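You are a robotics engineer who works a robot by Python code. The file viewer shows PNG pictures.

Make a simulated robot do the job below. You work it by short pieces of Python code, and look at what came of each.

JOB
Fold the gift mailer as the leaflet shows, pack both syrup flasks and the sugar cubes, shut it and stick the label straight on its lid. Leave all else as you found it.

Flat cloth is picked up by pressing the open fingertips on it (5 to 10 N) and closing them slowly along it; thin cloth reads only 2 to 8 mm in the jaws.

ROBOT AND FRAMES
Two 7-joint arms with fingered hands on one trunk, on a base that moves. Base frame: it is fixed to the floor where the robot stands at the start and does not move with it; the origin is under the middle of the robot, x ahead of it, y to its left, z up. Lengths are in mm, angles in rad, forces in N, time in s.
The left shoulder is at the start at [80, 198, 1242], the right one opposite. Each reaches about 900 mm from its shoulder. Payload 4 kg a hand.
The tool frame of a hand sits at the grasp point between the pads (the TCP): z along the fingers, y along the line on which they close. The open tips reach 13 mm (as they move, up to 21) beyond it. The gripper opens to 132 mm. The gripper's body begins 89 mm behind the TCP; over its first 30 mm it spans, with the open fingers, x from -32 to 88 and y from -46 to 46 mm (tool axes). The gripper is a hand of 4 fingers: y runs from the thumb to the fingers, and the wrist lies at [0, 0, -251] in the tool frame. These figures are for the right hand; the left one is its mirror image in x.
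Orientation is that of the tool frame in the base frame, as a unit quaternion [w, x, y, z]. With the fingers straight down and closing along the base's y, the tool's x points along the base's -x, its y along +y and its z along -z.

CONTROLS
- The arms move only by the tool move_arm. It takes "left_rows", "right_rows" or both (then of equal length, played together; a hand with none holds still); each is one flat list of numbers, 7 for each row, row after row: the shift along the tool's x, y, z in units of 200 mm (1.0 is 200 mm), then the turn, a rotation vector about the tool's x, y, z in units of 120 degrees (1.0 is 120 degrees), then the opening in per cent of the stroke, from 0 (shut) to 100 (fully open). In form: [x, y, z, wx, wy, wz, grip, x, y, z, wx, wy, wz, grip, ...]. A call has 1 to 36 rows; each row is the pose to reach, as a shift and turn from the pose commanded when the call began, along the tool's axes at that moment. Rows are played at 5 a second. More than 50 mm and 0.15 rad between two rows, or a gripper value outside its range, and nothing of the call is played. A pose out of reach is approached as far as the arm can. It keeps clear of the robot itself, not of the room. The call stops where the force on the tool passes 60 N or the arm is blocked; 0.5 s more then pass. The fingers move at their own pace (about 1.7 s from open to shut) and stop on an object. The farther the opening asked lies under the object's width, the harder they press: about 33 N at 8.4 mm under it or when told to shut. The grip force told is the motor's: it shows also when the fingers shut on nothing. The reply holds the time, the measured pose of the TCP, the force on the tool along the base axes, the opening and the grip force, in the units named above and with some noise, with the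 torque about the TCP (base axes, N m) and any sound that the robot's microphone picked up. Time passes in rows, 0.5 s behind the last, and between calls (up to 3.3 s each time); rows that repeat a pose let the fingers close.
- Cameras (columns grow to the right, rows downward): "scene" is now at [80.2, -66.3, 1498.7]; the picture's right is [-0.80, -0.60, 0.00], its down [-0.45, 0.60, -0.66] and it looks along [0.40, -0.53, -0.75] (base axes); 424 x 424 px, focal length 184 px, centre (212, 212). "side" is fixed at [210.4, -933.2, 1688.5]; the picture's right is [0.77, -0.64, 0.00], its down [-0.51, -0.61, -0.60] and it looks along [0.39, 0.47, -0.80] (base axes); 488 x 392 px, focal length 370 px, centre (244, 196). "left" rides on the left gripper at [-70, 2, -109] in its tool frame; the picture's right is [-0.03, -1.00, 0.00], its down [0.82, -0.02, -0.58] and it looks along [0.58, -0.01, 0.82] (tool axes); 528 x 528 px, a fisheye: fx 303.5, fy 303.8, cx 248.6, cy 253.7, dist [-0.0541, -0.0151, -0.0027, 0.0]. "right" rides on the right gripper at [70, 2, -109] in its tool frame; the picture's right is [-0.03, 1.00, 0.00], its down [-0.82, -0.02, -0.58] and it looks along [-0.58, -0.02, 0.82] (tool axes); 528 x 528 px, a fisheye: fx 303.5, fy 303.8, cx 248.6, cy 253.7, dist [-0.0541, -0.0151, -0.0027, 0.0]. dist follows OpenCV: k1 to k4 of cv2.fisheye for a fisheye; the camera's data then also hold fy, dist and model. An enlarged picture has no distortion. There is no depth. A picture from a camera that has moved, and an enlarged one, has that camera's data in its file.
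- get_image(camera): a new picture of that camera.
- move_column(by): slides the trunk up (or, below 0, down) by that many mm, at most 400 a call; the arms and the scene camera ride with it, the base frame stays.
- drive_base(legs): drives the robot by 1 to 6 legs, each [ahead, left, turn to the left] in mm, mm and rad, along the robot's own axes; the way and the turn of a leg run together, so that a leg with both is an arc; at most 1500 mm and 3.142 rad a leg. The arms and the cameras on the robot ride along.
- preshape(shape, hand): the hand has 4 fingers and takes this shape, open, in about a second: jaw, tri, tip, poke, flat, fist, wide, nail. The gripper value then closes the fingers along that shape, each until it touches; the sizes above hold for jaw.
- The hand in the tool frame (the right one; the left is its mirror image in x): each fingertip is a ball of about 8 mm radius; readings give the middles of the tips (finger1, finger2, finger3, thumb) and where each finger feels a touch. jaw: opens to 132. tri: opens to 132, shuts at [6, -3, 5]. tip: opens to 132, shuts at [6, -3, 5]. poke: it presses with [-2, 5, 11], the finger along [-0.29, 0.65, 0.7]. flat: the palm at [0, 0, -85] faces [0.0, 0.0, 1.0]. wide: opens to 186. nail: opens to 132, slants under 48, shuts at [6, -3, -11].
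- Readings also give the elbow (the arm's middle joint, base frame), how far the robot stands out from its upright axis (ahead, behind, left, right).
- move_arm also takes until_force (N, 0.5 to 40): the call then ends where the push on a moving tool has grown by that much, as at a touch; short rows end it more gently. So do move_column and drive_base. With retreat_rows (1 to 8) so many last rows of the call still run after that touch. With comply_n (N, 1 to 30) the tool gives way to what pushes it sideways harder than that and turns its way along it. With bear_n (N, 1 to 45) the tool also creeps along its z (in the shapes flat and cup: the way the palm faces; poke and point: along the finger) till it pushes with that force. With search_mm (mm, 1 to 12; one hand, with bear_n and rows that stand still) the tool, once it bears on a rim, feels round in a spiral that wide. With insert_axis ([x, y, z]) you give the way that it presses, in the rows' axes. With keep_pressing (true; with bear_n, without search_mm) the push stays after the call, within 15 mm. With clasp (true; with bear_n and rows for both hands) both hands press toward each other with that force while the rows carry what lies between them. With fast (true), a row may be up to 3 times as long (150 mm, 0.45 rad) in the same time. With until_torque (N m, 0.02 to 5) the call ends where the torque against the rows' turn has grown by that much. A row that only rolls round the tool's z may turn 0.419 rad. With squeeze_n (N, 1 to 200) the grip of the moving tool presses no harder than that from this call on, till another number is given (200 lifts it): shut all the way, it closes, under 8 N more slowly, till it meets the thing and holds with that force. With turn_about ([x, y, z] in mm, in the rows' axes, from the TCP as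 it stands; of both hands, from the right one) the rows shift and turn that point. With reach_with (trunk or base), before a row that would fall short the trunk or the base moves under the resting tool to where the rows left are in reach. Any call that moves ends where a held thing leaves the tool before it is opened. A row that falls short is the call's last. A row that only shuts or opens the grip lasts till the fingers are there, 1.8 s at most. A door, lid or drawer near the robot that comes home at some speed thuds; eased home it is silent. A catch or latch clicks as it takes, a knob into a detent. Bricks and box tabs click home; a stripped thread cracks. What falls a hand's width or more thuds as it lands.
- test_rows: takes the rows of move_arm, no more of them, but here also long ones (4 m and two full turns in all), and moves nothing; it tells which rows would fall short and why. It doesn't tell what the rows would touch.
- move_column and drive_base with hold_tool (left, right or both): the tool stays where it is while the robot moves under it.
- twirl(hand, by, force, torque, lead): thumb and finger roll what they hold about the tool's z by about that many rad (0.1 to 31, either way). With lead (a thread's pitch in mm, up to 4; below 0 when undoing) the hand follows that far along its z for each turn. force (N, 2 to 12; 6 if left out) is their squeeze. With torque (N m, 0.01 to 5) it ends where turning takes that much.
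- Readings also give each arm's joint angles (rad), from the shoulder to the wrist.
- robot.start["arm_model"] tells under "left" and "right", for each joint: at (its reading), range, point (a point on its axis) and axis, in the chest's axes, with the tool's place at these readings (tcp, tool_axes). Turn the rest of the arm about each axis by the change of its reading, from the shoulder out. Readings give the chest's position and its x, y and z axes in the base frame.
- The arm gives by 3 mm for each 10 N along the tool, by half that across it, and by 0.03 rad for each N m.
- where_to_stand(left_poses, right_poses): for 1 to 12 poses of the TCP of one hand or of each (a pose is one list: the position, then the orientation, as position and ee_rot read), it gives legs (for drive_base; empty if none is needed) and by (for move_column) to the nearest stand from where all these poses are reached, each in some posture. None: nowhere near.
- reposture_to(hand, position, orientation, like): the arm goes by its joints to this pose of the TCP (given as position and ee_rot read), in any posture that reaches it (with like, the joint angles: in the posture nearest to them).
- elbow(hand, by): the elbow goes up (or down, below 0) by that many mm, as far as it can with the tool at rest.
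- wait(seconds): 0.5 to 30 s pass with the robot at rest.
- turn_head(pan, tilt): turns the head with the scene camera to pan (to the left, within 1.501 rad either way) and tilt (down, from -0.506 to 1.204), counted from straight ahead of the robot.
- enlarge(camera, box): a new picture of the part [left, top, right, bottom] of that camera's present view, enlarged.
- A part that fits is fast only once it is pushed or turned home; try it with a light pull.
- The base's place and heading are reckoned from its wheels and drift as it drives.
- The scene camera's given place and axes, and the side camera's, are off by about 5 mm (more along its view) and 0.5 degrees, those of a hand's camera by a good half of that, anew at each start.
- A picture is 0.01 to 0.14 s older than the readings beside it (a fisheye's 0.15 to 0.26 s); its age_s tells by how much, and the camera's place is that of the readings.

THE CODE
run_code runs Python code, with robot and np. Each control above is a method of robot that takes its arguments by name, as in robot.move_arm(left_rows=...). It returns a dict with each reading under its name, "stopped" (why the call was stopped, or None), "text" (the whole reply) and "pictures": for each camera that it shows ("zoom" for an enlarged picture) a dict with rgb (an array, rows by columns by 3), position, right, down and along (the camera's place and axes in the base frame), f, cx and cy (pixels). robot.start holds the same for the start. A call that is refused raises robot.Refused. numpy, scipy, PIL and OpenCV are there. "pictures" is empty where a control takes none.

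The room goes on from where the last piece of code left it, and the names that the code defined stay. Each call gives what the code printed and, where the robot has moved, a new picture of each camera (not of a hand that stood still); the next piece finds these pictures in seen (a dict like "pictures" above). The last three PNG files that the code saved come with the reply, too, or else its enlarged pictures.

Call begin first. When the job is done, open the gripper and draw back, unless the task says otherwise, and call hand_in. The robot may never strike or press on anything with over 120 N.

Request:
begin()

```text
The code runs in /workdir/runs/start0.
time_s: 0.0
left_position: [455.7, -61.3, 933.4]
left_ee_rot: [0.0, 0.0, 1.0, 0.0]
left_contact_force: [0.5, 0.8, 0.6]
left_torque: [0.02, 0.0, 0.03]
left_width: 131.8
left_grip_force: 0.1
left_shape: jaw
left_fingertips: [[-18.0, 74.6, 5.2], [18.1, 73.8, 4.9], [17.8, -74.9, 4.8], [-17.7, -73.7, 4.7]]
left_joint angles: [-0.604, -0.024, 1.379, 0.703, 1.855, 2.852, -2.253]
left_elbow: [216.7, 102.6, 1074.9]
right_position: [173.6, -474.1, 897.9]
right_ee_rot: [-0.001, 0.0, 1.0, 0.0]
right_contact_force: [-0.6, -0.2, 0.2]
right_torque: [-0.01, 0.04, -0.01]
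right_width: 131.8
right_grip_force: 0.1
right_shape: jaw
right_fingertips: [[17.2, 73.2, 4.5], [-18.3, 74.2, 5.1], [-18.7, -73.4, 5.1], [18.6, -73.6, 4.7]]
right_joint angles: [1.251, -0.918, 1.637, 1.342, 1.847, 2.861, -0.974]
right_elbow: [81.7, -205.2, 1037.6]
trunk travel left (down, up): [-652.0, 188.0]
robot x, y, heading: [1.4, -1.6, -0.0]
stands out: [550.0, 275.0, 291.0, 557.0]
chest position: [1.2, -1.3, 1242.0]
chest axes: [[1.0, 0.0, -0.0012], [0.0, 1.0, 0.0011], [0.0012, -0.0011, 1.0]]
head pan, tilt: [-0.929, 0.845]
at 0 s; pictures: scene, right, left, side
```

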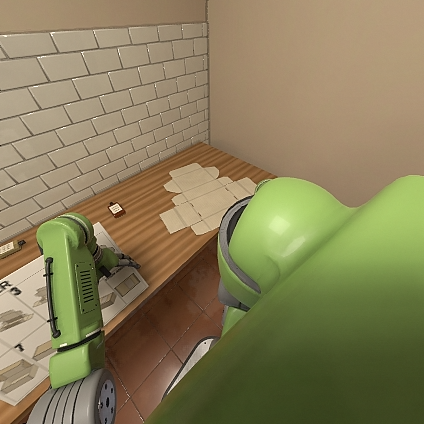

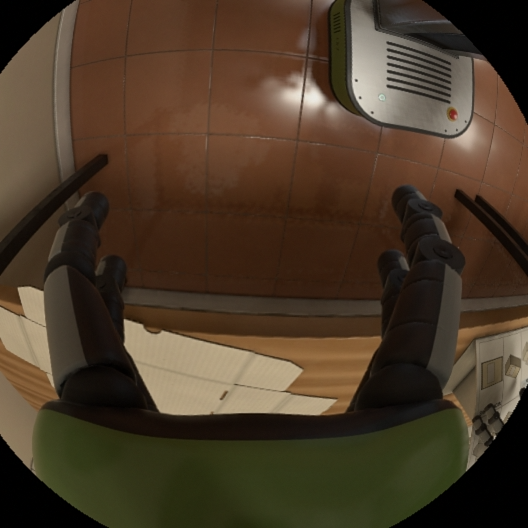

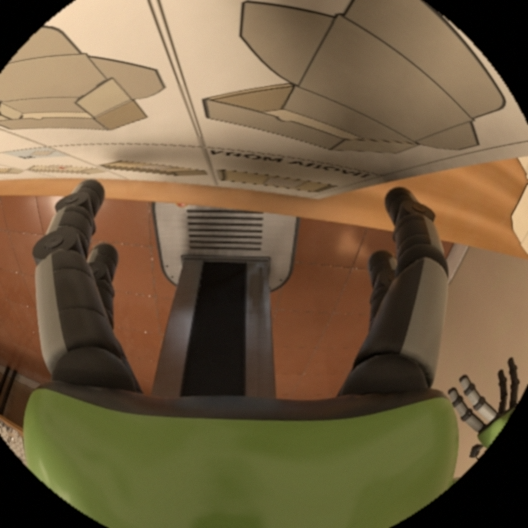

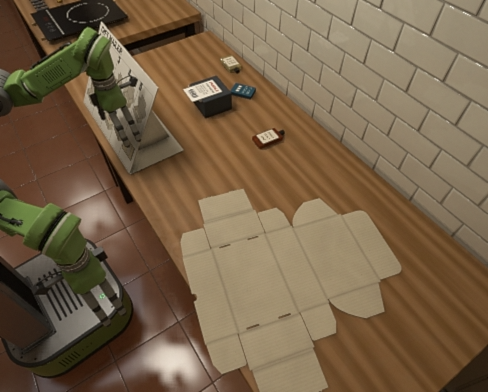

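```python
import json
from PIL import Image
print(robot.start.keys())
print(robot.start['arm_model'])
for k,v in robot.start['pictures'].items():
    print(k,{a:b for a,b in v.items() if a!='rgb'})
r=robot.enlarge(camera='side',box=[160,40,300,160])
print(r['text'])
r=robot.enlarge(camera='side',box=[170,170,410,392])
r=robot.enlarge(camera='side',box=[60,10,220,190])
```

```text
dict_keys(['stopped', 'text', 'time_s', 'left_position', 'left_ee_rot', 'left_contact_force', 'left_torque', 'left_width', 'left_grip_force', 'left_shape', 'left_fingertips', 'left_joint angles', 'left_elbow', 'right_position', 'right_ee_rot', 'right_contact_force', 'right_torque', 'right_width', 'right_grip_force', 'right_shape', 'right_fingertips', 'right_joint angles', 'right_elbow', 'trunk travel left (down, up)', 'robot x, y, heading', 'stands out', 'chest position', 'chest axes', 'head pan, tilt', 'pictures', 'arm_model'])
{'left': {'at': [-0.60388, -0.02426, 1.37864, 0.70424, 1.85528, 2.85117, -2.25322], 'range': [[-1.8675, 1.8675], [-1.15192, 2.16421], [-0.45379, 1.65806], [0.03491, 2.56563], [-2.86234, 2.86234], [-2.86234, 2.86234], [-3.00197, 3.00197]], 'point': [[78.3, 199.0, 100.1], [78.5, 198.9, 0.0], [75.3, 201.0, -167.9], [216.7, 103.5, -168.5], [301.6, 44.9, -154.4], [452.4, -59.0, -56.8], [452.5, -59.1, -126.8]], 'axis': [[-0.0012, 0.0011, 1.0], [-0.5678, -0.8232, 0.0002], [-0.5678, -0.8232, 0.0002], [-0.5678, -0.8232, 0.0002], [-0.7266, 0.501, -0.4701], [-0.547, 0.6726, 0.4984], [-0.0017, 0.0013, 1.0]], 'slides': [False, False, False, False, False, False, False], 'tcp': [452.8, -59.4, -308.2], 'tool_axes': [[-1.0, -0.0001, -0.0016], [-0.0001, 1.0, -0.0013], [0.0017, -0.0013, -1.0]]}, 'right': {'at': [1.2507, -0.91769, 1.63694, 1.34129, 1.84726, 2.8599, -0.97442], 'range': [[-1.8675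, 1.8675], [-1.15192, 2.16421], [-0.45379, 1.65806], [0.03491, 2.56563], [-2.86234, 2.86234], [-2.86234, 2.86234], [-3.00197, 3.00197]], 'point': [[78.3, -196.1, 100.5], [78.5, -196.2, 0.4], [36.6, -69.7, -101.8], [80.1, -200.5, -204.2], [112.5, -298.4, -189.9], [170.0, -472.1, -92.1], [170.1, -472.2, -162.1]], 'axis': [[0.0012, -0.0011, -1.0], [-0.9492, -0.3146, -0.0008], [-0.9492, -0.3146, -0.0008], [-0.9492, -0.3146, -0.0008], [0.2771, -0.8372, 0.4716], [0.4871, -0.7171, -0.4986], [0.0015, -0.0013, -1.0]], 'slides': [False, False, False, False, False, False, False], 'tcp': [170.4, -472.4, -343.4], 'tool_axes': [[-1.0, -0.0001, -0.0015], [-0.0001, 1.0, -0.0013], [0.0015, -0.0013, -1.0]]}}
scene {'position': array([  80.2,  -66.3, 1498.7]), 'right': array([-8.010e-01, -5.987e-01,  3.000e-04]), 'down': array([-0.4484,  0.5995, -0.663 ]), 'along': array([ 0.3967, -0.5312, -0.7486]), 'f': 183.6, 'cx': 212.0, 'cy': 212.0, 'age_s': 0.025}
right {'position': array([ 103.3, -472.6, 1006.1]), 'right': array([2.520e-02, 9.997e-01, 9.000e-04]), 'down': array([ 0.8166, -0.0211,  0.5768]), 'along': array([ 0.5767, -0.0138, -0.8168]), 'f': 303.5, 'cx': 248.6, 'cy': 253.7, 'fy': 303.8, 'dist': array([-0.0541, -0.0151, -0.0027,  0.    ]), 'model': 'fisheye', 'age_s': 0.205}
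left {'position': array([ 525.7,  -61.4, 1041.7]), 'right': array([ 0.0241, -0.9997, -0.0016]), 'down': array([-0.8157, -0.0206,  0.5781]), 'along': array([-0.5781, -0.0127, -0.816 ]), 'f': 303.5, 'cx': 248.6, 'cy': 253.7, 'fy': 303.8, 'dist': array([-0.0541, -0.0151, -0.0027,  0.    ]), 'model': 'fisheye', 'age_s': 0.231}
side {'position': array([ 210.4, -933.2, 1688.5]), 'right': array([ 0.7694, -0.6388,  0.    ]), 'down': array([-0.509 , -0.613 , -0.6043]), 'along': array([ 0.3861,  0.465 , -0.7967]), 'f': 370.1, 'cx': 244.0, 'cy': 196.0, 'age_s': 0.036}
3.27 times; it has an f, cx and cy of its own
at 0 s; pictures: 002_zoom.png, 003_zoom.png, 004_zoom.png
```

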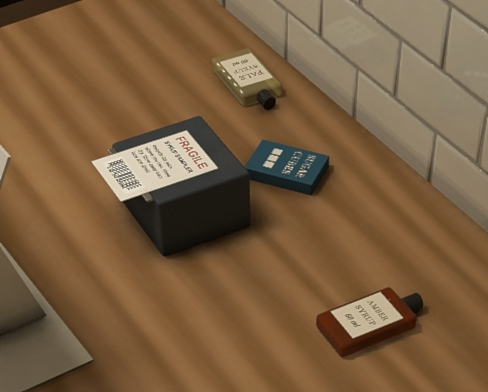

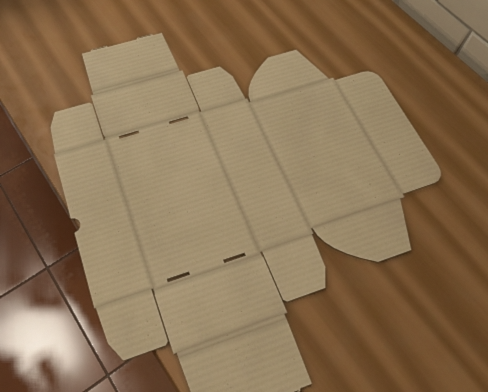

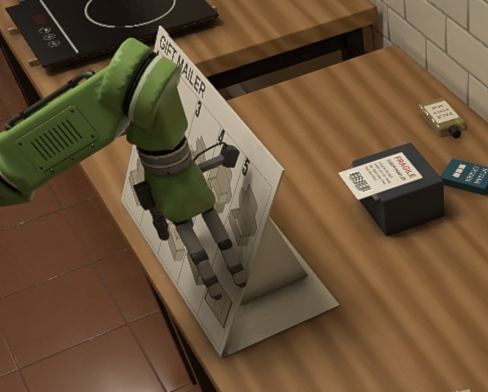

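```python
r=robot.turn_head(pan=0.0,tilt=0.9)
print(r['text'])
```

```text
time_s: 1.6
left_position: [456.0, -61.5, 933.7]
left_ee_rot: [-0.001, 0.0, 1.0, 0.001]
left_contact_force: [-0.2, 0.5, -0.1]
left_torque: [0.01, 0.01, -0.02]
left_width: 131.8
left_grip_force: 0.2
left_shape: jaw
left_fingertips: [[-18.0, 74.6, 5.2], [18.1, 73.8, 4.9], [17.8, -74.9, 4.8], [-17.7, -73.7, 4.7]]
left_joint angles: [-0.604, -0.021, 1.379, 0.698, 1.854, 2.852, -2.255]
left_elbow: [218.7, 103.6, 1073.0]
right_position: [173.9, -474.2, 898.1]
right_ee_rot: [-0.001, 0.0, 1.0, 0.0]
right_contact_force: [0.3, 0.4, 0.5]
right_torque: [-0.01, -0.02, -0.01]
right_width: 131.8
right_grip_force: 0.0
right_shape: jaw
right_fingertips: [[17.2, 73.2, 4.5], [-18.3, 74.2, 5.1], [-18.7, -73.4, 5.1], [18.6, -73.6, 4.7]]
right_joint angles: [1.25, -0.918, 1.641, 1.337, 1.845, 2.861, -0.974]
right_elbow: [84.5, -202.6, 1036.2]
trunk travel left (down, up): [-652.0, 188.0]
robot x, y, heading: [1.4, -1.6, -0.0]
stands out: [550.0, 275.0, 291.0, 557.0]
chest position: [1.3, -1.2, 1242.0]
chest axes: [[1.0, 0.0, -0.0013], [0.0, 1.0, 0.0011], [0.0013, -0.0011, 1.0]]
head pan, tilt: [0.0, 0.901]
at 2 s; pictures: scene, side
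```

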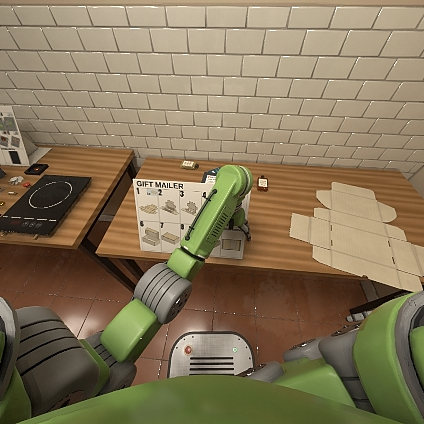

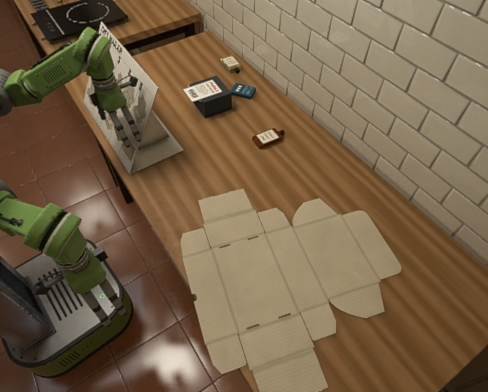

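```python
helpers = r'''
import numpy as np, cv2, math
from scipy.spatial.transform import Rotation as Rot, Slerp
from PIL import Image, ImageDraw
np.set_printoptions(precision=2,suppress=True,linewidth=160)
S={'last':None}
def q2R(q): 
    q=np.array(q,float); return Rot.from_quat([q[1],q[2],q[3],q[0]]).as_matrix()
def R2q(R):
    q=Rot.from_matrix(R).as_quat(); return [float(q[3]),float(q[0]),float(q[1]),float(q[2])]
def unit(v):
    v=np.array(v,float); return v/np.linalg.norm(v)
def RV(axis,deg): return Rot.from_rotvec(unit(axis)*np.radians(deg)).as_matrix()
def Rz(d): return RV([0,0,1],d)
def Ry(d): return RV([0,1,0],d)
def Rx(d): return RV([1,0,0],d)
def frame(z,y):
    z=unit(z); y=np.array(y,float); y=unit(y-z*(y@z)); return np.column_stack([np.cross(y,z),y,z])
DOWN=frame([0,0,-1],[0,1,0])
def upd(r):
    if r is not None and 'left_position' in r: S['last']=r
    return r
def pose(h):
    r=S['last']; return np.array(r[h+'_position'],float), q2R(r[h+'_ee_rot'])
def brief(r,hands=('left','right')):
    s='t=%.1f stopped=%s'%(r['time_s'],r['stopped'])
    for h in hands:
        R=q2R(r[h+'_ee_rot'])
        s+='\n %s p=%s z=%s y=%s F=%s T=%s w=%.1f g=%.1f'%(h,np.array(r[h+'_position']),R[:,2],R[:,1],np.array(r[h+'_contact_force']),np.array(r[h+'_torque']),r[h+'_width'],r[h+'_grip_force'])
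    known=('time_s','left_','right_','trunk','robot x','stands','chest','head','at ')
    for l in r['text'].split('\n'):
        if (not l.startswith(known)) or 'touch' in l or 'mean' in l: s+='\n  > '+l
    print(s)
def ray(c,u,v):
    if c.get('model')=='fisheye':
        x=(u-c['cx'])/c['f']; y=(v-c['cy'])/c['fy']; td=math.hypot(x,y); k=c['dist']; t=td
        for i in range(20):
            t=td/(1+k[0]*t**2+k[1]*t**4+k[2]*t**6+k[3]*t**8)
        s=math.sin(t)/td if td>1e-9 else 1
        d=c['right']*x*s+c['down']*y*s+c['along']*math.cos(t)
    else:
        d=c['right']*(u-c['cx'])/c['f']+c['down']*(v-c['cy'])/c['f']+c['along']
    return np.array(c['position'],float),unit(d)
def onz(c,u,v,z):
    o,d=ray(c,u,v); return o+d*(z-o[2])/d[2]
def onplane(c,u,v,p,n):
    o,d=ray(c,u,v); return o+d*((np.array(p)-o)@n)/(d@n)
def proj(c,P):
    P=np.array(P,float)-c['position']; x=P@c['right']; y=P@c['down']; z=P@c['along']
    if c.get('model')=='fisheye':
        r=np.hypot(x,y); t=np.arctan2(r,z); k=c['dist']; td=t*(1+k[0]*t**2+k[1]*t**4+k[2]*t**6+k[3]*t**8)
        s=td/np.maximum(r,1e-9)
        return np.stack([c['cx']+c['f']*x*s,c['cy']+c['fy']*y*s],-1)
    return np.stack([c['cx']+c['f']*x/z,c['cy']+c['f']*y/z],-1)
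def tri(obs):
    A=np.zeros((3,3)); b=np.zeros(3); rs=[ray(*o) for o in obs]
    for o,d in rs:
        M=np.eye(3)-np.outer(d,d); A+=M; b+=M@o
    p=np.linalg.solve(A,b)
    return p,[round(float(np.linalg.norm(np.cross(p-o,d))),1) for o,d in rs]
def save(img,name,scale=1):
    im=Image.fromarray(np.asarray(img).astype(np.uint8))
    if scale!=1: im=im.resize((int(im.width*scale),int(im.height*scale)),Image.LANCZOS)
    im.save(name)
def pic(cam):
    r=robot.get_image(camera=cam); return r['pictures'][cam]
def zoom(cam,box):
    r=robot.enlarge(camera=cam,box=[int(b) for b in box]); return r['pictures']['zoom']
def interp(p0,R0,wps,step=35.,astep=0.13):
    # wps: list of (p,R,grip[,nmin])
    out=[]; p,R=p0,R0
    for w in wps:
        p1,R1,g=np.array(w[0],float),w[1],w[2]
        rv=Rot.from_matrix(R.T@R1).as_rotvec()
        n=max(1,int(np.ceil(np.linalg.norm(p1-p)/step)),int(np.ceil(np.linalg.norm(rv)/astep)),w[3] if len(w)>3 else 1)
        for i in range(1,n+1):
            out.append((p+(p1-p)*i/n,R@Rot.from_rotvec(rv*i/n).as_matrix(),g))
        p,R=p1,R1
    return out
def torows(p0,R0,seq):
    rows=[]
    for p,R,g in seq:
        rows+=list(R0.T@(p-p0)/200.)+list(Rot.from_matrix(R0.T@R).as_rotvec()/np.radians(120))+[float(g)]
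    return [float(x) for x in rows]
GR={'left':100,'right':100}
'''
open('h.py','w').write(helpers); exec(helpers)
upd(r)
p0,R0=pose('left')
seq=interp(p0,R0,[([330,-40,1000],DOWN,100),([280,330,1000],DOWN,100)])
print(robot.test_rows(left_rows=torows(p0,R0,seq))['text'])
r=upd(robot.move_arm(left_rows=torows(p0,R0,seq))); brief(r)
```

```text
left hand would fall short: row 2, 3, 4, 5, 6, 7, 8, 9, 10, 11, 12, 13, 14, 15, 16 (row 2: joint 3, 6 at its end (1 is at the shoulder); short by 15.0 mm and 0.0 rad; no clear posture reaches the last pose from here; it does with the base -100.0 mm ahead and 0.0 to the left and the trunk moved by 150.0; it does with the tool turned by [0.0, -0.524, 0.0] rad about the base axes; with reach_with the robot looks for a place from which the rows are in reach)
left fingertips at the last pose, as now bent (base frame): [[296.0, 405.0, 993.0], [260.0, 405.0, 993.0], [260.0, 257.0, 993.0], [296.0, 257.0, 994.0]]
t=2.6 stopped=None
 left p=[417.6 -55.4 950.6] z=[ 0.  0. -1.] y=[0. 1. 0.] F=[0.  0.2 0.6] T=[-0.01  0.02 -0.04] w=131.8 g=0.0
 right p=[ 173.7 -475.8  897.4] z=[-0.  0. -1.] y=[0. 1. 0.] F=[-0.3  0.  -0.7] T=[0.02 0.01 0.02] w=131.8 g=0.0
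  > left hand out of reach, approached as far as the arm can: row 2 (row 2: joint 3, 6 at its end (1 is at the shoulder); short by 14.0 mm and 0.0 rad)
  > left joints allow a turn about the tool's z of: [0.698, -5.236]
at 3 s; pictures: scene, left, side
```

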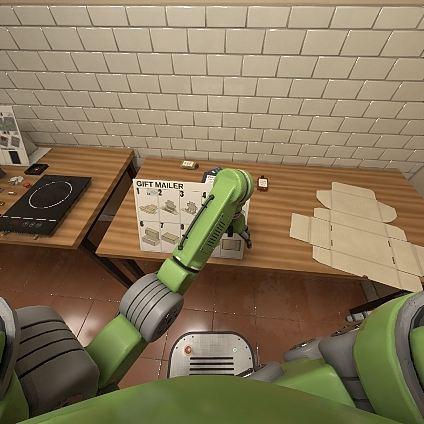

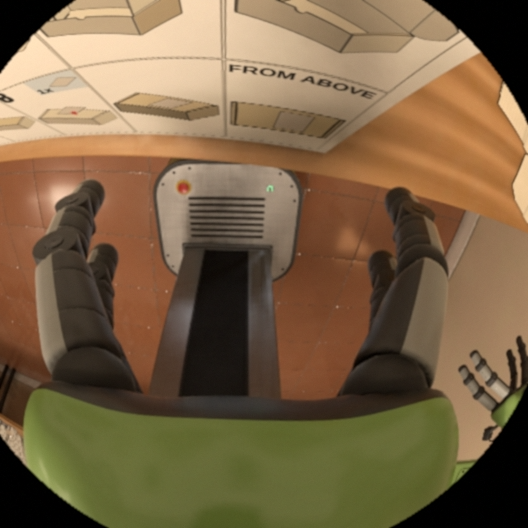

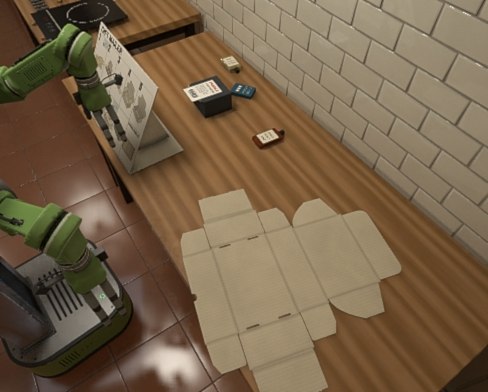

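```python
kin = r'''
AM=robot.start['arm_model']
def fk_all(h,q):
    m=AM[h]; T=np.eye(4); pts=[]; axs=[]
    for i in range(7):
        a=np.array(m['axis'][i]); a=a/np.linalg.norm(a); p=np.array(m['point'][i])
        pts.append(T[:3,:3]@p+T[:3,3]); axs.append(T[:3,:3]@a)
        th=q[i]-m['at'][i]
        K=np.array([[0,-a[2],a[1]],[a[2],0,-a[0]],[-a[1],a[0],0]])
        R=np.eye(3)+math.sin(th)*K+(1-math.cos(th))*K@K
        E=np.eye(4); E[:3,:3]=R; E[:3,3]=p-R@p; T=T@E
    return T[:3,:3]@np.array(m['tcp'])+T[:3,3], T[:3,:3]@np.array(m['tool_axes']).T, np.array(pts), np.array(axs)
def chest(r=None):
    r=r or S['last']; return np.array(r['chest position'],float), np.array(r['chest axes'],float).T
def ik(h,p,R,q0,ch=None,it=60):
    c,C=ch or chest(); p=C.T@(np.array(p,float)-c); R=C.T@R
    lo,hi=np.array(AM[h]['range']).T; lo=lo+0.03; hi=hi-0.03; q=np.clip(np.array(q0,float),lo,hi)
    for k in range(it):
        t,Rt,pts,axs=fk_all(h,q)
        e=np.r_[(p-t)/300.,Rot.from_matrix(R@Rt.T).as_rotvec()]
        if np.linalg.norm(e)<1e-3: break
        J=np.vstack([np.cross(axs,t-pts).T/300.,axs.T]); w=np.ones(7)
        for j in range(3):
            Jw=J*w; dq=w*(Jw.T@np.linalg.solve(Jw@Jw.T+2e-3*np.eye(6),e))
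            bad=((q<=lo+1e-6)&(dq<0))|((q>=hi-1e-6)&(dq>0))
            if not bad.any(): break
            w[bad]=0
        m=np.abs(dq).max()
        if m>0.3: dq*=0.3/m
        q=np.clip(q+dq,lo,hi)
    return q,np.linalg.norm(e[:3])*300,np.linalg.norm(e[3:])
def ik_multi(h,p,R,ch=None,n=20,seed=0):
    rng=np.random.default_rng(seed); lo,hi=np.array(AM[h]['range']).T; out=[]
    for i in range(n):
        q,ep,er=ik(h,p,R,rng.uniform(lo,hi),ch)
        if ep<1 and er<0.01: out.append(q)
    return out
def margin(h,q):
    lo,hi=np.array(AM[h]['range']).T; return np.minimum(q-lo,hi-q)
'''
open('k.py','w').write(kin); exec(kin)
c,C=chest()
for h in ['left','right']:
    t,Rt,pts,axs=fk_all(h,S['last'][h+'_joint angles']); print(C@t+c,S['last'][h+'_position']); print(C@Rt); print(pts)
    t,Rt,pts,axs=fk_all(h,np.zeros(7)); print('zero',t,Rt,pts,axs)
sc=seen['scene']; sd=seen['side']
z1=zoom('scene',[280,170,424,314]); z2=zoom('side',[170,170,410,392]); z3=zoom('scene',[120,150,280,310])
```

```text
[417.6  -54.67 951.29] [417.6, -55.4, 950.6]
[[-1. -0.  0.]
 [-0.  1.  0.]
 [-0.  0. -1.]]
[[  78.3   199.    100.1 ]
 [  78.5   198.9     0.  ]
 [  49.03  220.83 -163.88]
 [ 186.29  118.26 -152.01]
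 [ 268.8    56.53 -137.15]
 [ 414.95  -52.61  -38.2 ]
 [ 415.12  -52.69 -108.2 ]]
zero [  79.46  197.89 -892.47] [[ 0.  1.  0.]
 [ 1.  0. -0.]
 [-0.  0. -1.]] [[  78.3   199.    100.1 ]
 [  78.48  198.94   -0.  ]
 [  78.66  198.71 -167.94]
 [ 114.88  198.56 -335.84]
 [  78.95  198.41 -433.56]
 [  79.24  198.13 -641.07]
 [  79.34  198.06 -711.07]] [[-0.    0.    1.  ]
 [ 0.   -1.    0.  ]
 [ 0.   -1.    0.  ]
 [ 0.   -1.    0.  ]
 [-0.    0.    1.  ]
 [-0.   -0.87  0.5 ]
 [-0.    0.    1.  ]]
[ 172.97 -474.48  897.79] [173.7, -475.8, 897.4]
[[-1. -0. -0.]
 [-0.  1.  0.]
 [ 0.  0. -1.]]
[[  78.3  -196.1   100.5 ]
 [  78.5  -196.2     0.4 ]
 [  36.31  -69.98 -102.03]
 [  80.35 -201.22 -203.63]
 [ 113.02 -299.04 -189.39]
 [ 171.   -472.63  -91.68]
 [ 171.01 -472.7  -161.68]]
zero [  79.43 -197.23 -891.88] [[-0.  1.  0.]
 [ 1.  0. -0.]
 [-0.  0. -1.]] [[  78.3  -196.1   100.5 ]
 [  78.44 -196.13    0.4 ]
 [  78.59 -196.37 -167.54]
 [ 114.79 -196.5  -335.39]
 [  78.88 -196.64 -433.11]
 [  79.11 -196.9  -640.58]
 [  79.18 -196.99 -710.58]] [[ 0.   -0.   -1.  ]
 [-0.   -1.    0.  ]
 [-0.   -1.    0.  ]
 [-0.   -1.    0.  ]
 [ 0.   -0.   -1.  ]
 [ 0.   -0.87 -0.5 ]
 [ 0.   -0.   -1.  ]]
at 3 s; pictures: 010_zoom.png, 011_zoom.png, 012_zoom.png
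```

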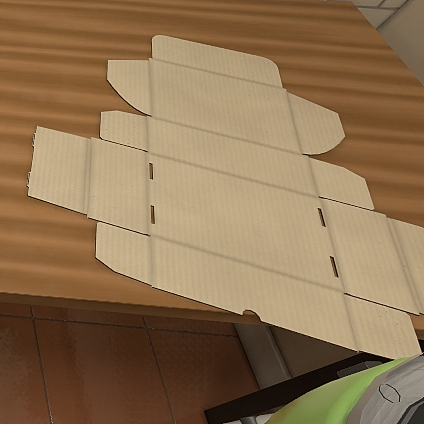

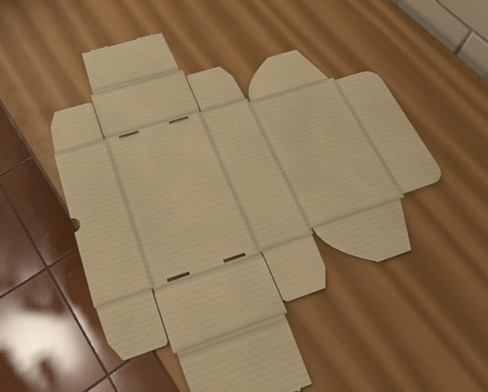

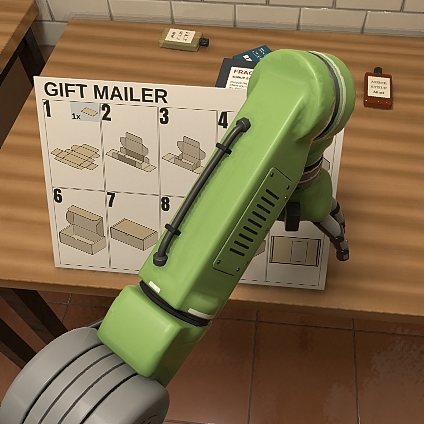

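```python
for a,b in [((151,171),(178,120)),((153,214),(128,134)),((322,217),(234,257)),((334,267),(178,277)),((251,312),(78,224))]:
    print(tri([(z1,*a),(z2,*b)]))
print('leaflet TL',tri([(z3,34,76),(sd,101,21)]))
print('leaflet BR',tri([(z3,325,290),(sd,132,174)]))
print('amber',tri([(z3,378,88),(sd,266,138)]))
print('pale',tri([(z3,180,38),(sd,230,63)]))
```

```text
(array([ 567.51, -540.83,  796.85]), [0.2, 0.2])
(array([ 491.  , -511.56,  799.8 ]), [0.7, 0.7])
(array([ 486.55, -755.39,  796.91]), [1.5, 1.5])
(array([ 410.22, -726.69,  796.4 ]), [2.0, 2.0])
(array([ 348.69, -580.43,  799.03]), [1.8, 1.8])
leaflet TL (array([ 605.76,  277.68, 1065.55]), [5.9, 5.9])
leaflet BR (array([ 420.95, -123.54,  799.77]), [3.8, 3.8])
amber (array([ 852.11, -276.97,  807.63]), [0.2, 0.2])
pale (array([1029.34,  145.1 ,  803.61]), [4.2, 4.2])
at 3 s; pictures: none, as the robot has not moved
```

```python
r=upd(robot.move_column(by=170)); brief(r)
p0,R0=pose('left'); c,C=chest(); sh=c+C@np.array([78.4,199,0]); 
wps=[]
for a in np.linspace(0,95,20)[1:]:
    d=p0-sh; wps.append((sh+Rz(a)@d,Rz(a)@R0,100))
seq=interp(p0,R0,wps,step=45)
print(robot.test_rows(left_rows=torows(p0,R0,seq))['text'])
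r=upd(robot.move_arm(left_rows=torows(p0,R0,seq))); brief(r)
r=upd(robot.move_column(by=-170)); brief(r)
```

```text
t=5.1 stopped=None
 left p=[ 417.   -55.3 1120.9] z=[ 0.  0. -1.] y=[0. 1. 0.] F=[0.3 0.2 0.5] T=[-0.03 -0.01 -0.02] w=131.8 g=0.1
 right p=[ 173.2 -474.4 1065.9] z=[-0.  0. -1.] y=[0. 1. 0.] F=[ 0.3 -0.5  0.4] T=[-0.03  0.01  0.  ] w=131.8 g=0.0
every row is in reach
left fingertips at the last pose, as now bent (base frame): [[227.0, 568.0, 1116.0], [230.0, 532.0, 1116.0], [377.0, 545.0, 1116.0], [374.0, 581.0, 1116.0]]
t=9.8 stopped=None
 left p=[ 302.9  557.8 1122. ] z=[ 0.  0. -1.] y=[-1.   -0.09 -0.  ] F=[ 0.5 -0.9 -0.1] T=[ 0.   -0.01 -0.01] w=131.8 g=0.0
 right p=[ 173.6 -472.5 1068.4] z=[-0. -0. -1.] y=[-0.  1. -0.] F=[-0.4  0.6 -0.4] T=[ 0.    0.03 -0.06] w=131.8 g=0.1
  > left joints allow a turn about the tool's z of: [0.698, -5.236]
t=12.3 stopped=None
 left p=[303.3 555.6 951.8] z=[ 0. -0. -1.] y=[-1.   -0.09 -0.  ] F=[-0.7  0.   1. ] T=[-0.01  0.01 -0.02] w=131.8 g=0.1
 right p=[ 171. -473.  898.] z=[-0.  0. -1.] y=[0. 1. 0.] F=[ 0.1 -0.2  0.7] T=[ 0.02 -0.02 -0.01] w=131.8 g=0.0
at 12 s; pictures: scene, left, side
```

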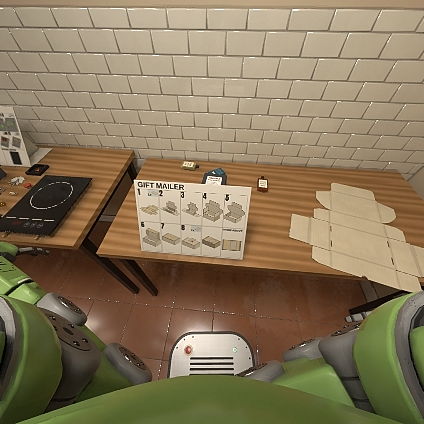

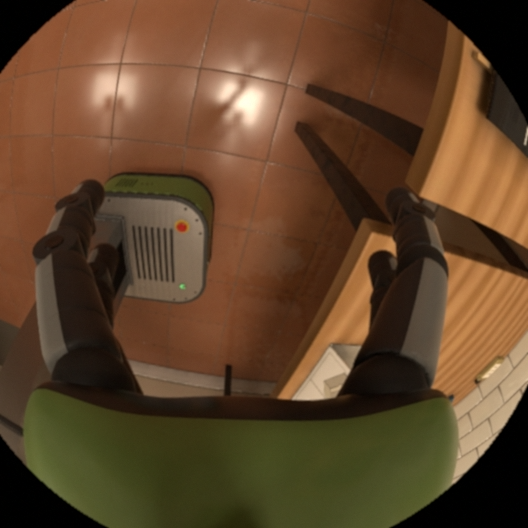

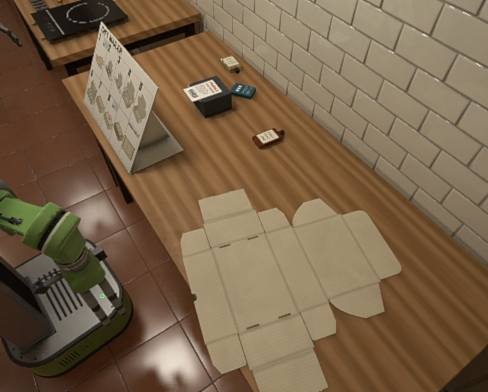

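```python
tiles=[]
def mosaic(cam,x0,y0,nx,ny,s):
    rows=[]
    for j in range(ny):
        rows.append(np.hstack([zoom(cam,[x0+i*s,y0+j*s,x0+(i+1)*s,y0+(j+1)*s])['rgb'] for i in range(nx)]))
    return np.vstack(rows)
m=mosaic('scene',133,178,3,2,41)
save(m,'leaf.png',1.3)
```

```text
at 12 s; pictures: leaf.png
```

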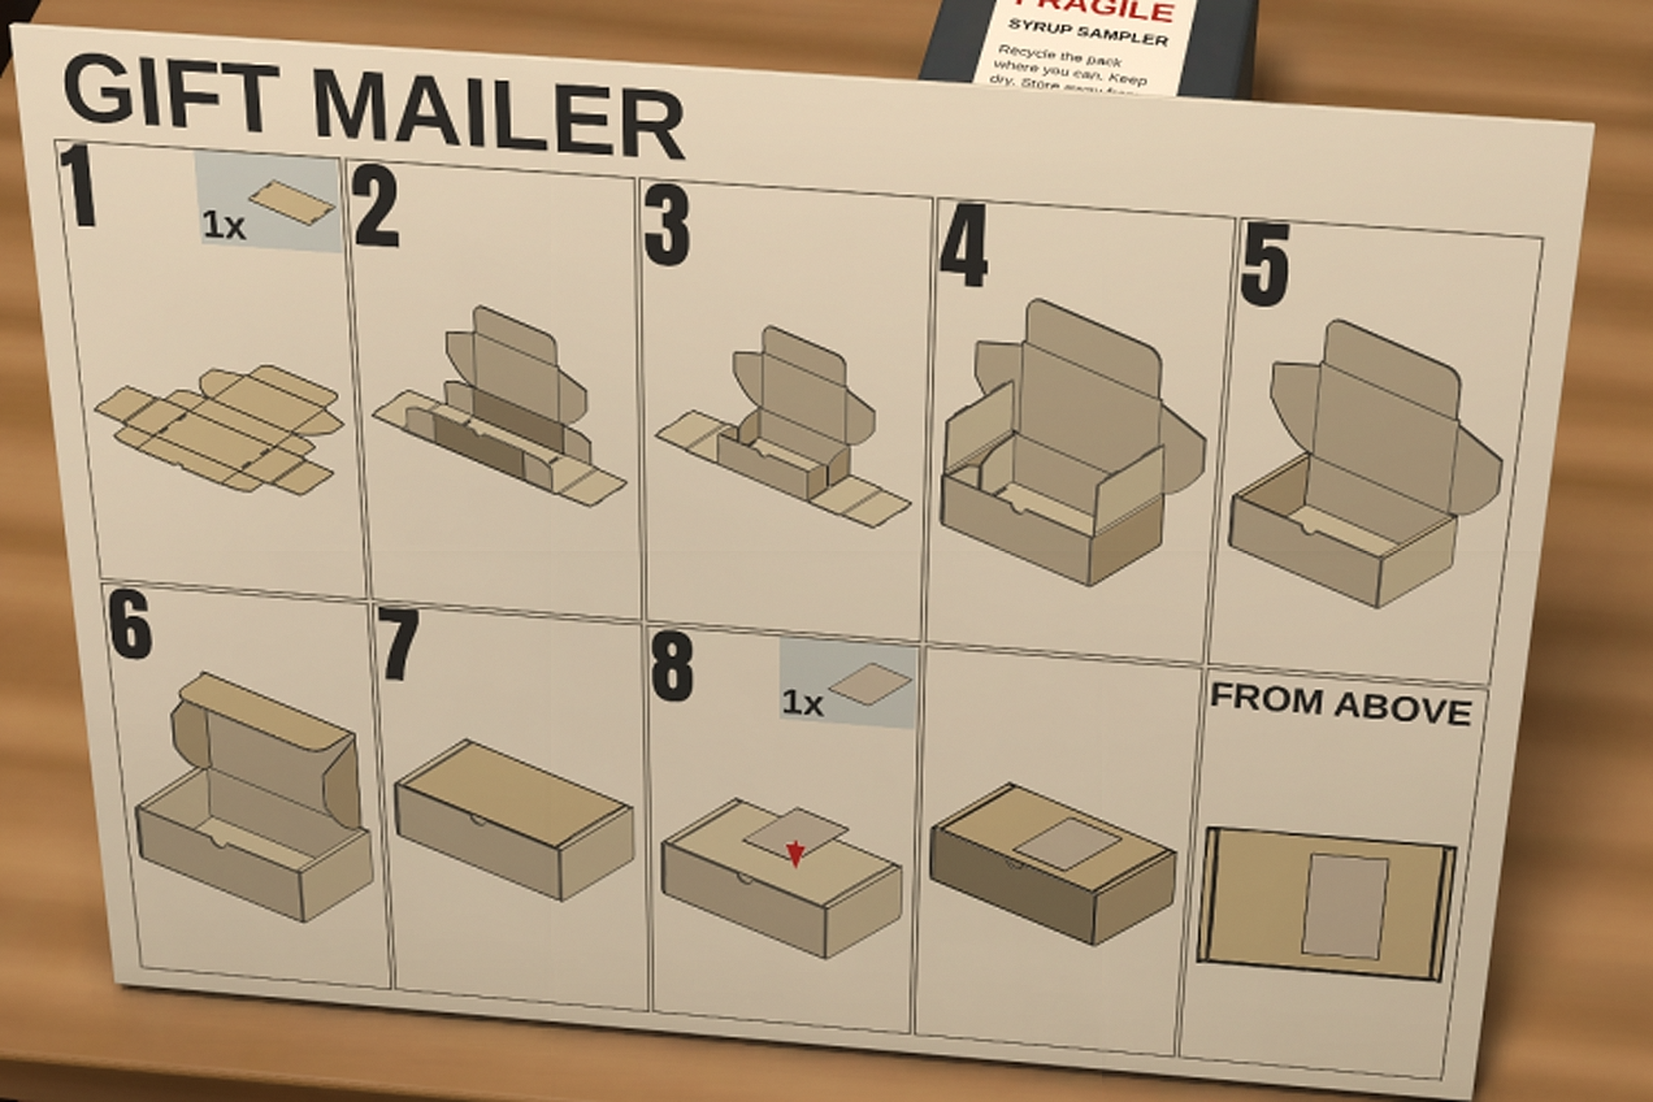

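```python
L0=dict(seen)
# initial state pictures for later comparison
init_side=zoom('side',[0,0,488,392]); init_items=zoom('side',[160,40,300,160]); init_scene=pic('scene')
r=upd(robot.move_column(by=-200)); brief(r)
r=upd(robot.turn_head(pan=0.1,tilt=0.75))
```

```text
t=15.3 stopped=None
 left p=[302.9 556.5 752.2] z=[ 0. -0. -1.] y=[-1.   -0.09 -0.  ] F=[ 0.7  0.3 -0.6] T=[ 0.    0.   -0.01] w=131.8 g=0.0
 right p=[ 172.3 -473.2  698. ] z=[-0. -0. -1.] y=[-0.  1. -0.] F=[ 0.4 -0.4 -0.2] T=[ 0.03 -0.01  0.01] w=131.8 g=0.0
at 16 s; pictures: scene, right, left, side, 024_zoom.png, 025_zoom.png
```

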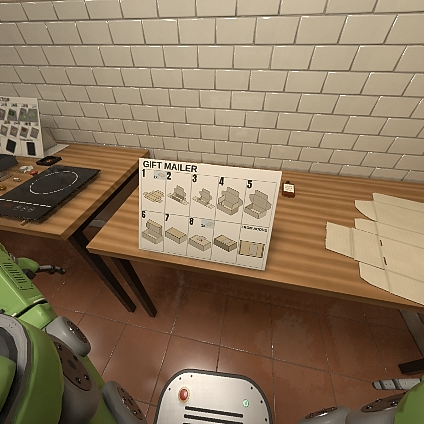

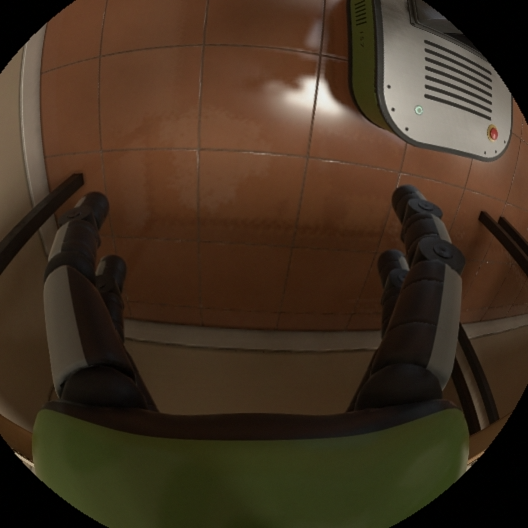

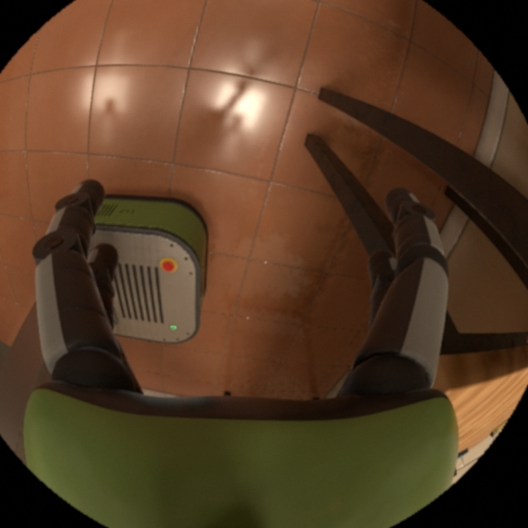

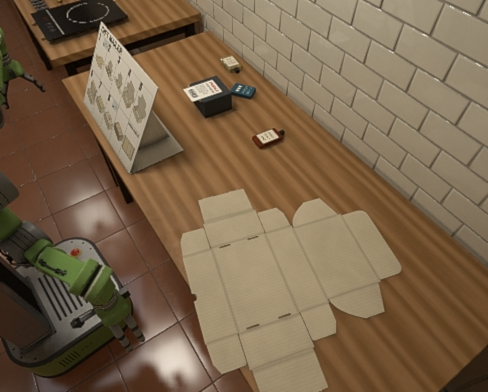

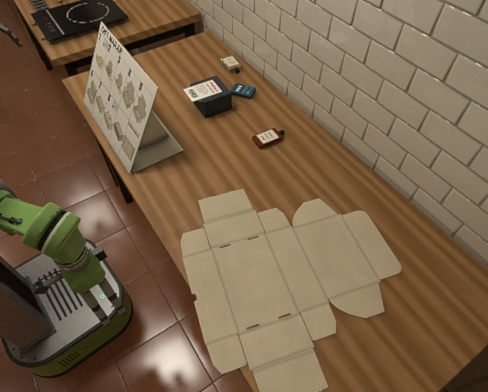

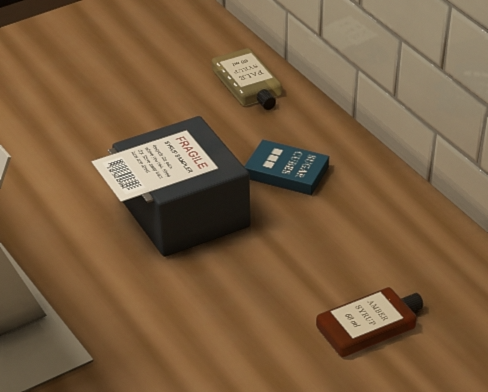

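```python
m=mosaic('scene',185,220,2,1,44); save(m,'leaf_b.png',1.8)
m2=mosaic('scene',187,180,2,1,44); save(m2,'leaf_a.png',1.8)
za=zoom('scene',[230,225,274,269]); save(za['rgb'],'leaf_c.png',2.4)
r=upd(robot.move_column(by=300)); brief(r)
```

```text
t=20.7 stopped=None
 left p=[ 304.2  556.  1050. ] z=[ 0. -0. -1.] y=[-1.   -0.09 -0.  ] F=[-0.5  0.6  0. ] T=[ 0.    0.01 -0.03] w=131.8 g=0.1
 right p=[ 172.6 -472.5  998. ] z=[-0. -0. -1.] y=[-0.  1. -0.] F=[-0.8 -0.1  0.7] T=[-0.04 -0.03 -0.02] w=131.8 g=0.0
at 21 s; pictures: scene, right, left, side, leaf_b.png, leaf_a.png, leaf_c.png
```

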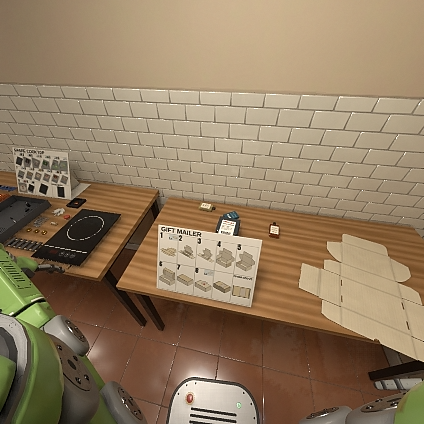

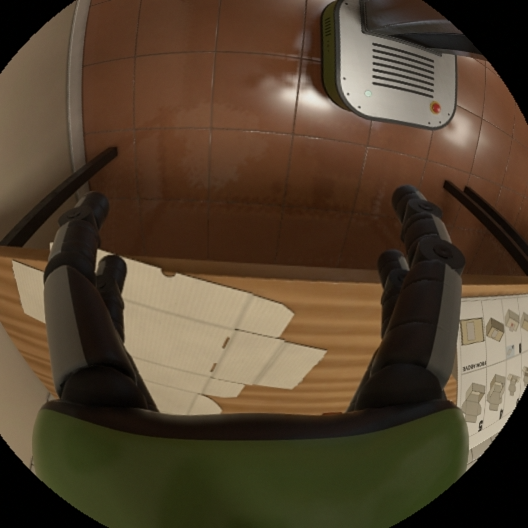

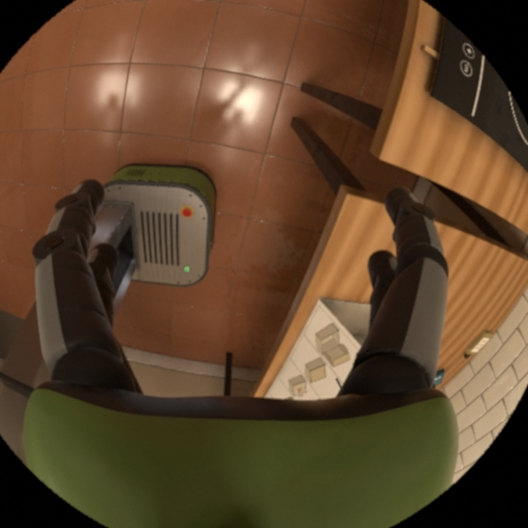

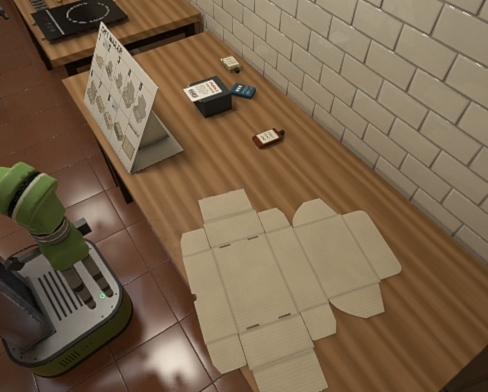

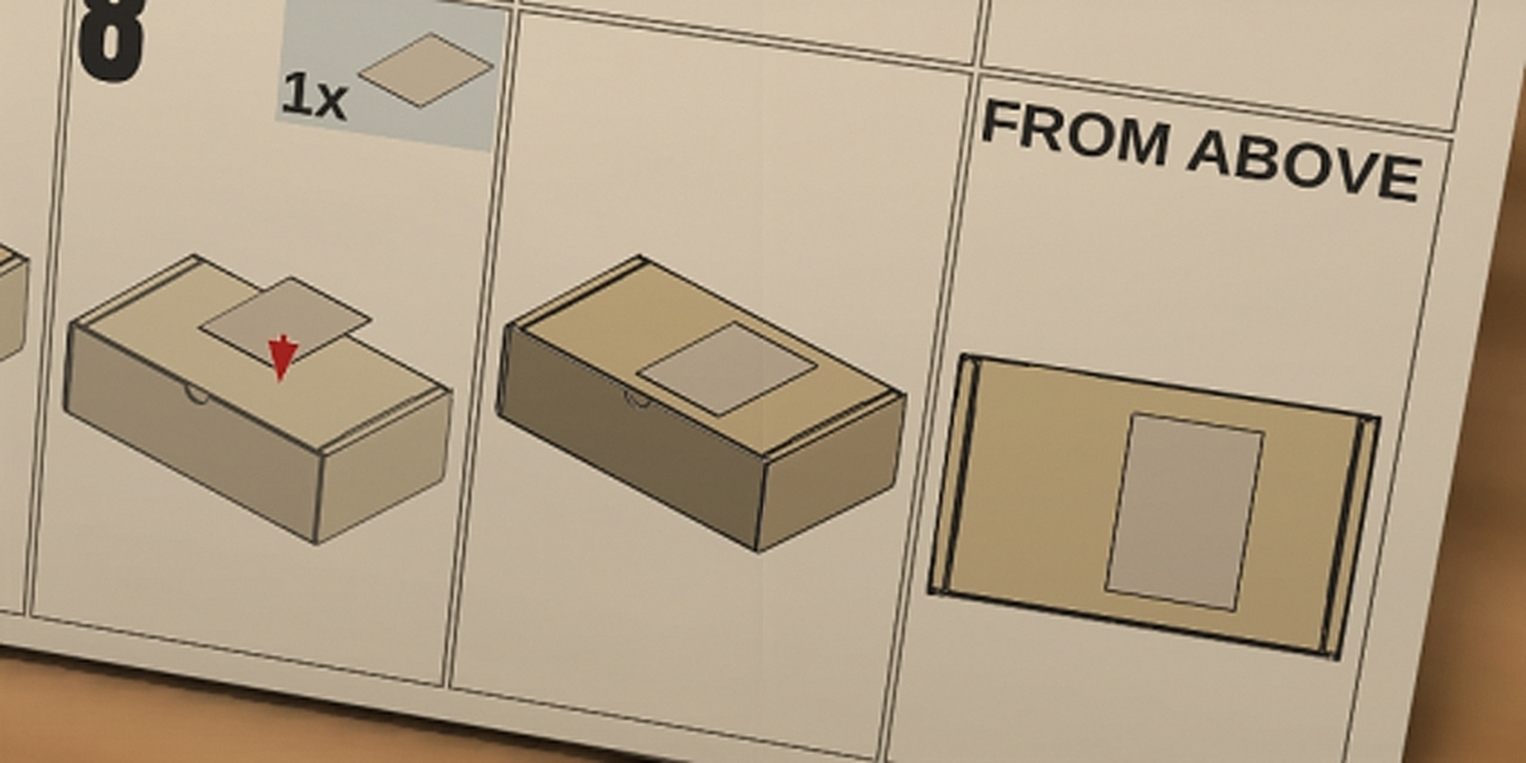

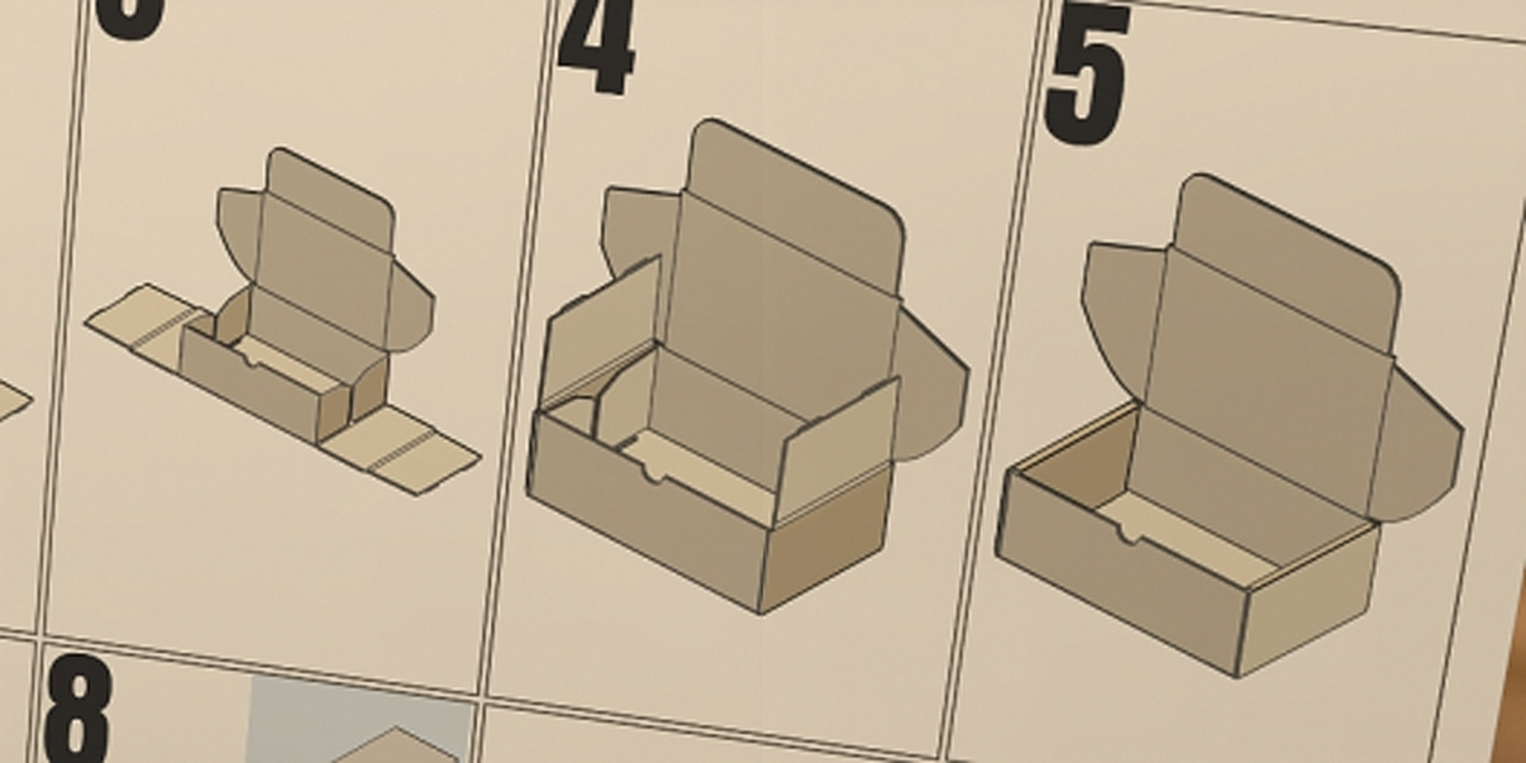

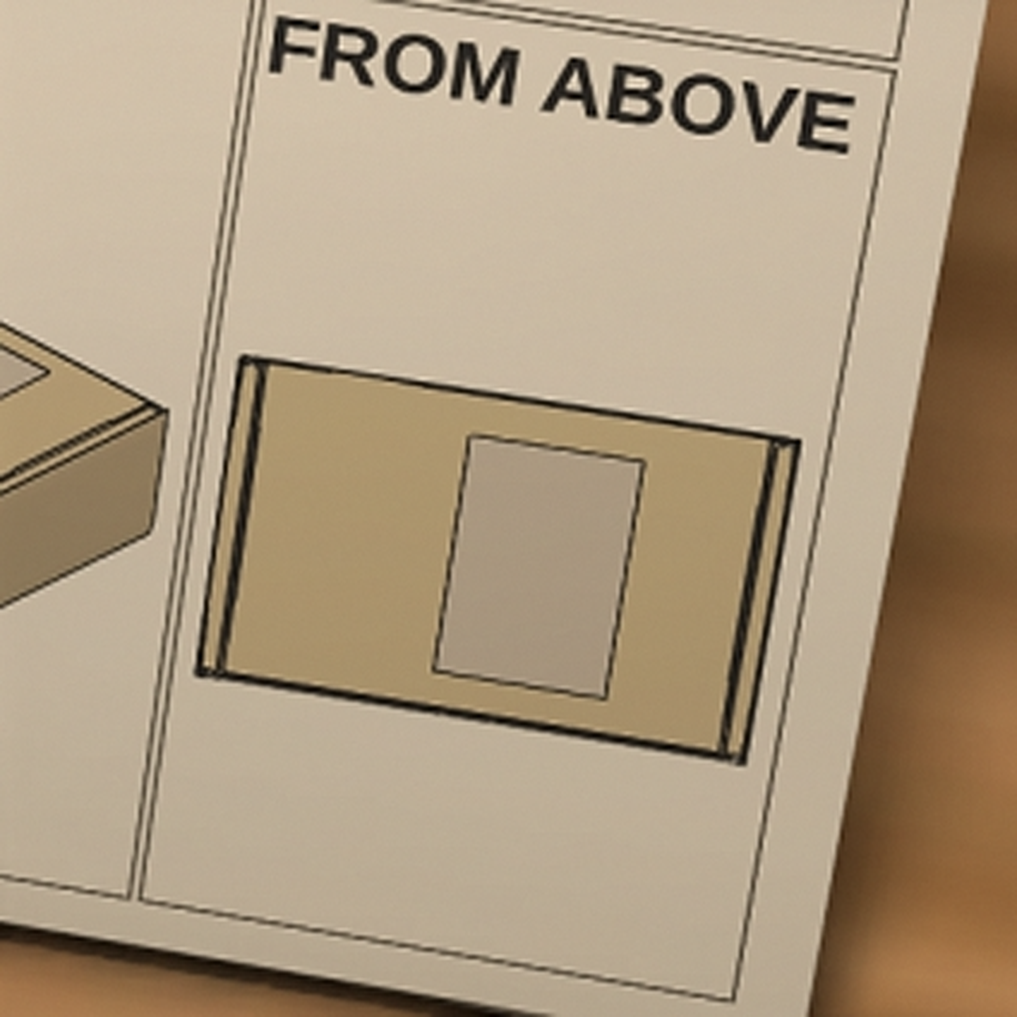

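```python
H=cv2.getPerspectiveTransform(np.float32([(241,356),(800,441),(744,763),(198,675)]),np.float32([(0,1),(1,1),(1,0),(0,0)]))
print(cv2.perspectiveTransform(np.float32([[(469,435),(645,461),(606,698),(433,669)]]),H).round(3).tolist())
ext=r'''
def ortho(cs,O,U,V,ur,vr,s=2.,grid=50,name=None):
    # plane picture: columns along U, rows up along V
    if isinstance(cs,dict): cs=[cs]
    us=np.arange(ur[0],ur[1],1/s); vs=np.arange(vr[1],vr[0],-1/s)
    P=np.array(O,float)+us[None,:,None]*np.array(U,float)+vs[:,None,None]*np.array(V,float)
    out=np.zeros(P.shape[:2]+(3,),np.uint8)
    for c in cs:
        uv=proj(c,P).astype(np.float32); h,w=c['rgb'].shape[:2]
        ok=(uv[...,0]>=0)&(uv[...,0]<=w)&(uv[...,1]>=0)&(uv[...,1]<=h)&(((P-c['position'])@c['along'])>0)
        im=cv2.remap(np.ascontiguousarray(c['rgb']).astype(np.uint8),uv[...,0]-0.5,uv[...,1]-0.5,cv2.INTER_CUBIC,borderMode=cv2.BORDER_REPLICATE)
        out[ok]=im[ok]
    im=Image.fromarray(out); d=ImageDraw.Draw(im,'RGBA')
    if grid:
        for u in np.arange(np.ceil(ur[0]/grid)*grid,ur[1],grid):
            x=(u-ur[0])*s; d.line([(x,0),(x,im.height)],fill=(0,80,255,70)); d.text((x+2,2),'%d'%u,fill=(255,255,255,255))
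        for v in np.arange(np.ceil(vr[0]/grid)*grid,vr[1],grid):
            y=(vr[1]-v)*s; d.line([(0,y),(im.width,y)],fill=(0,80,255,70)); d.text((2,y+2),'%d'%v,fill=(255,255,255,255))
    if name: im.save(name)
    return im
def zoomtiles(cam,box,n=2,m=None):
    m=m or n; x0,y0,x1,y1=box; out=[]
    for j in range(m):
        for i in range(n):
            out.append(zoom(cam,[max(0,x0+(x1-x0)*i/n-1),max(0,y0+(y1-y0)*j/m-1),x0+(x1-x0)*(i+1)/n,y0+(y1-y0)*(j+1)/m]))
    return out
'''
open('e.py','w').write(ext); exec(ext)
r=upd(robot.turn_head(pan=-0.75,tilt=0.8))
ts=zoomtiles('side',[170,180,410,392],2)
ortho(ts,[0,0,798],[0,-1,0],[1,0,0],(250,1050),(200,950),1.5,name='o_side.png')
```

```text
[[[0.4230000078678131, 0.8669999837875366], [0.7379999756813049, 0.8700000047683716], [0.7379999756813049, 0.13199999928474426], [0.421999990940094, 0.13600000739097595]]]
at 22 s; pictures: scene, side, o_side.png
```

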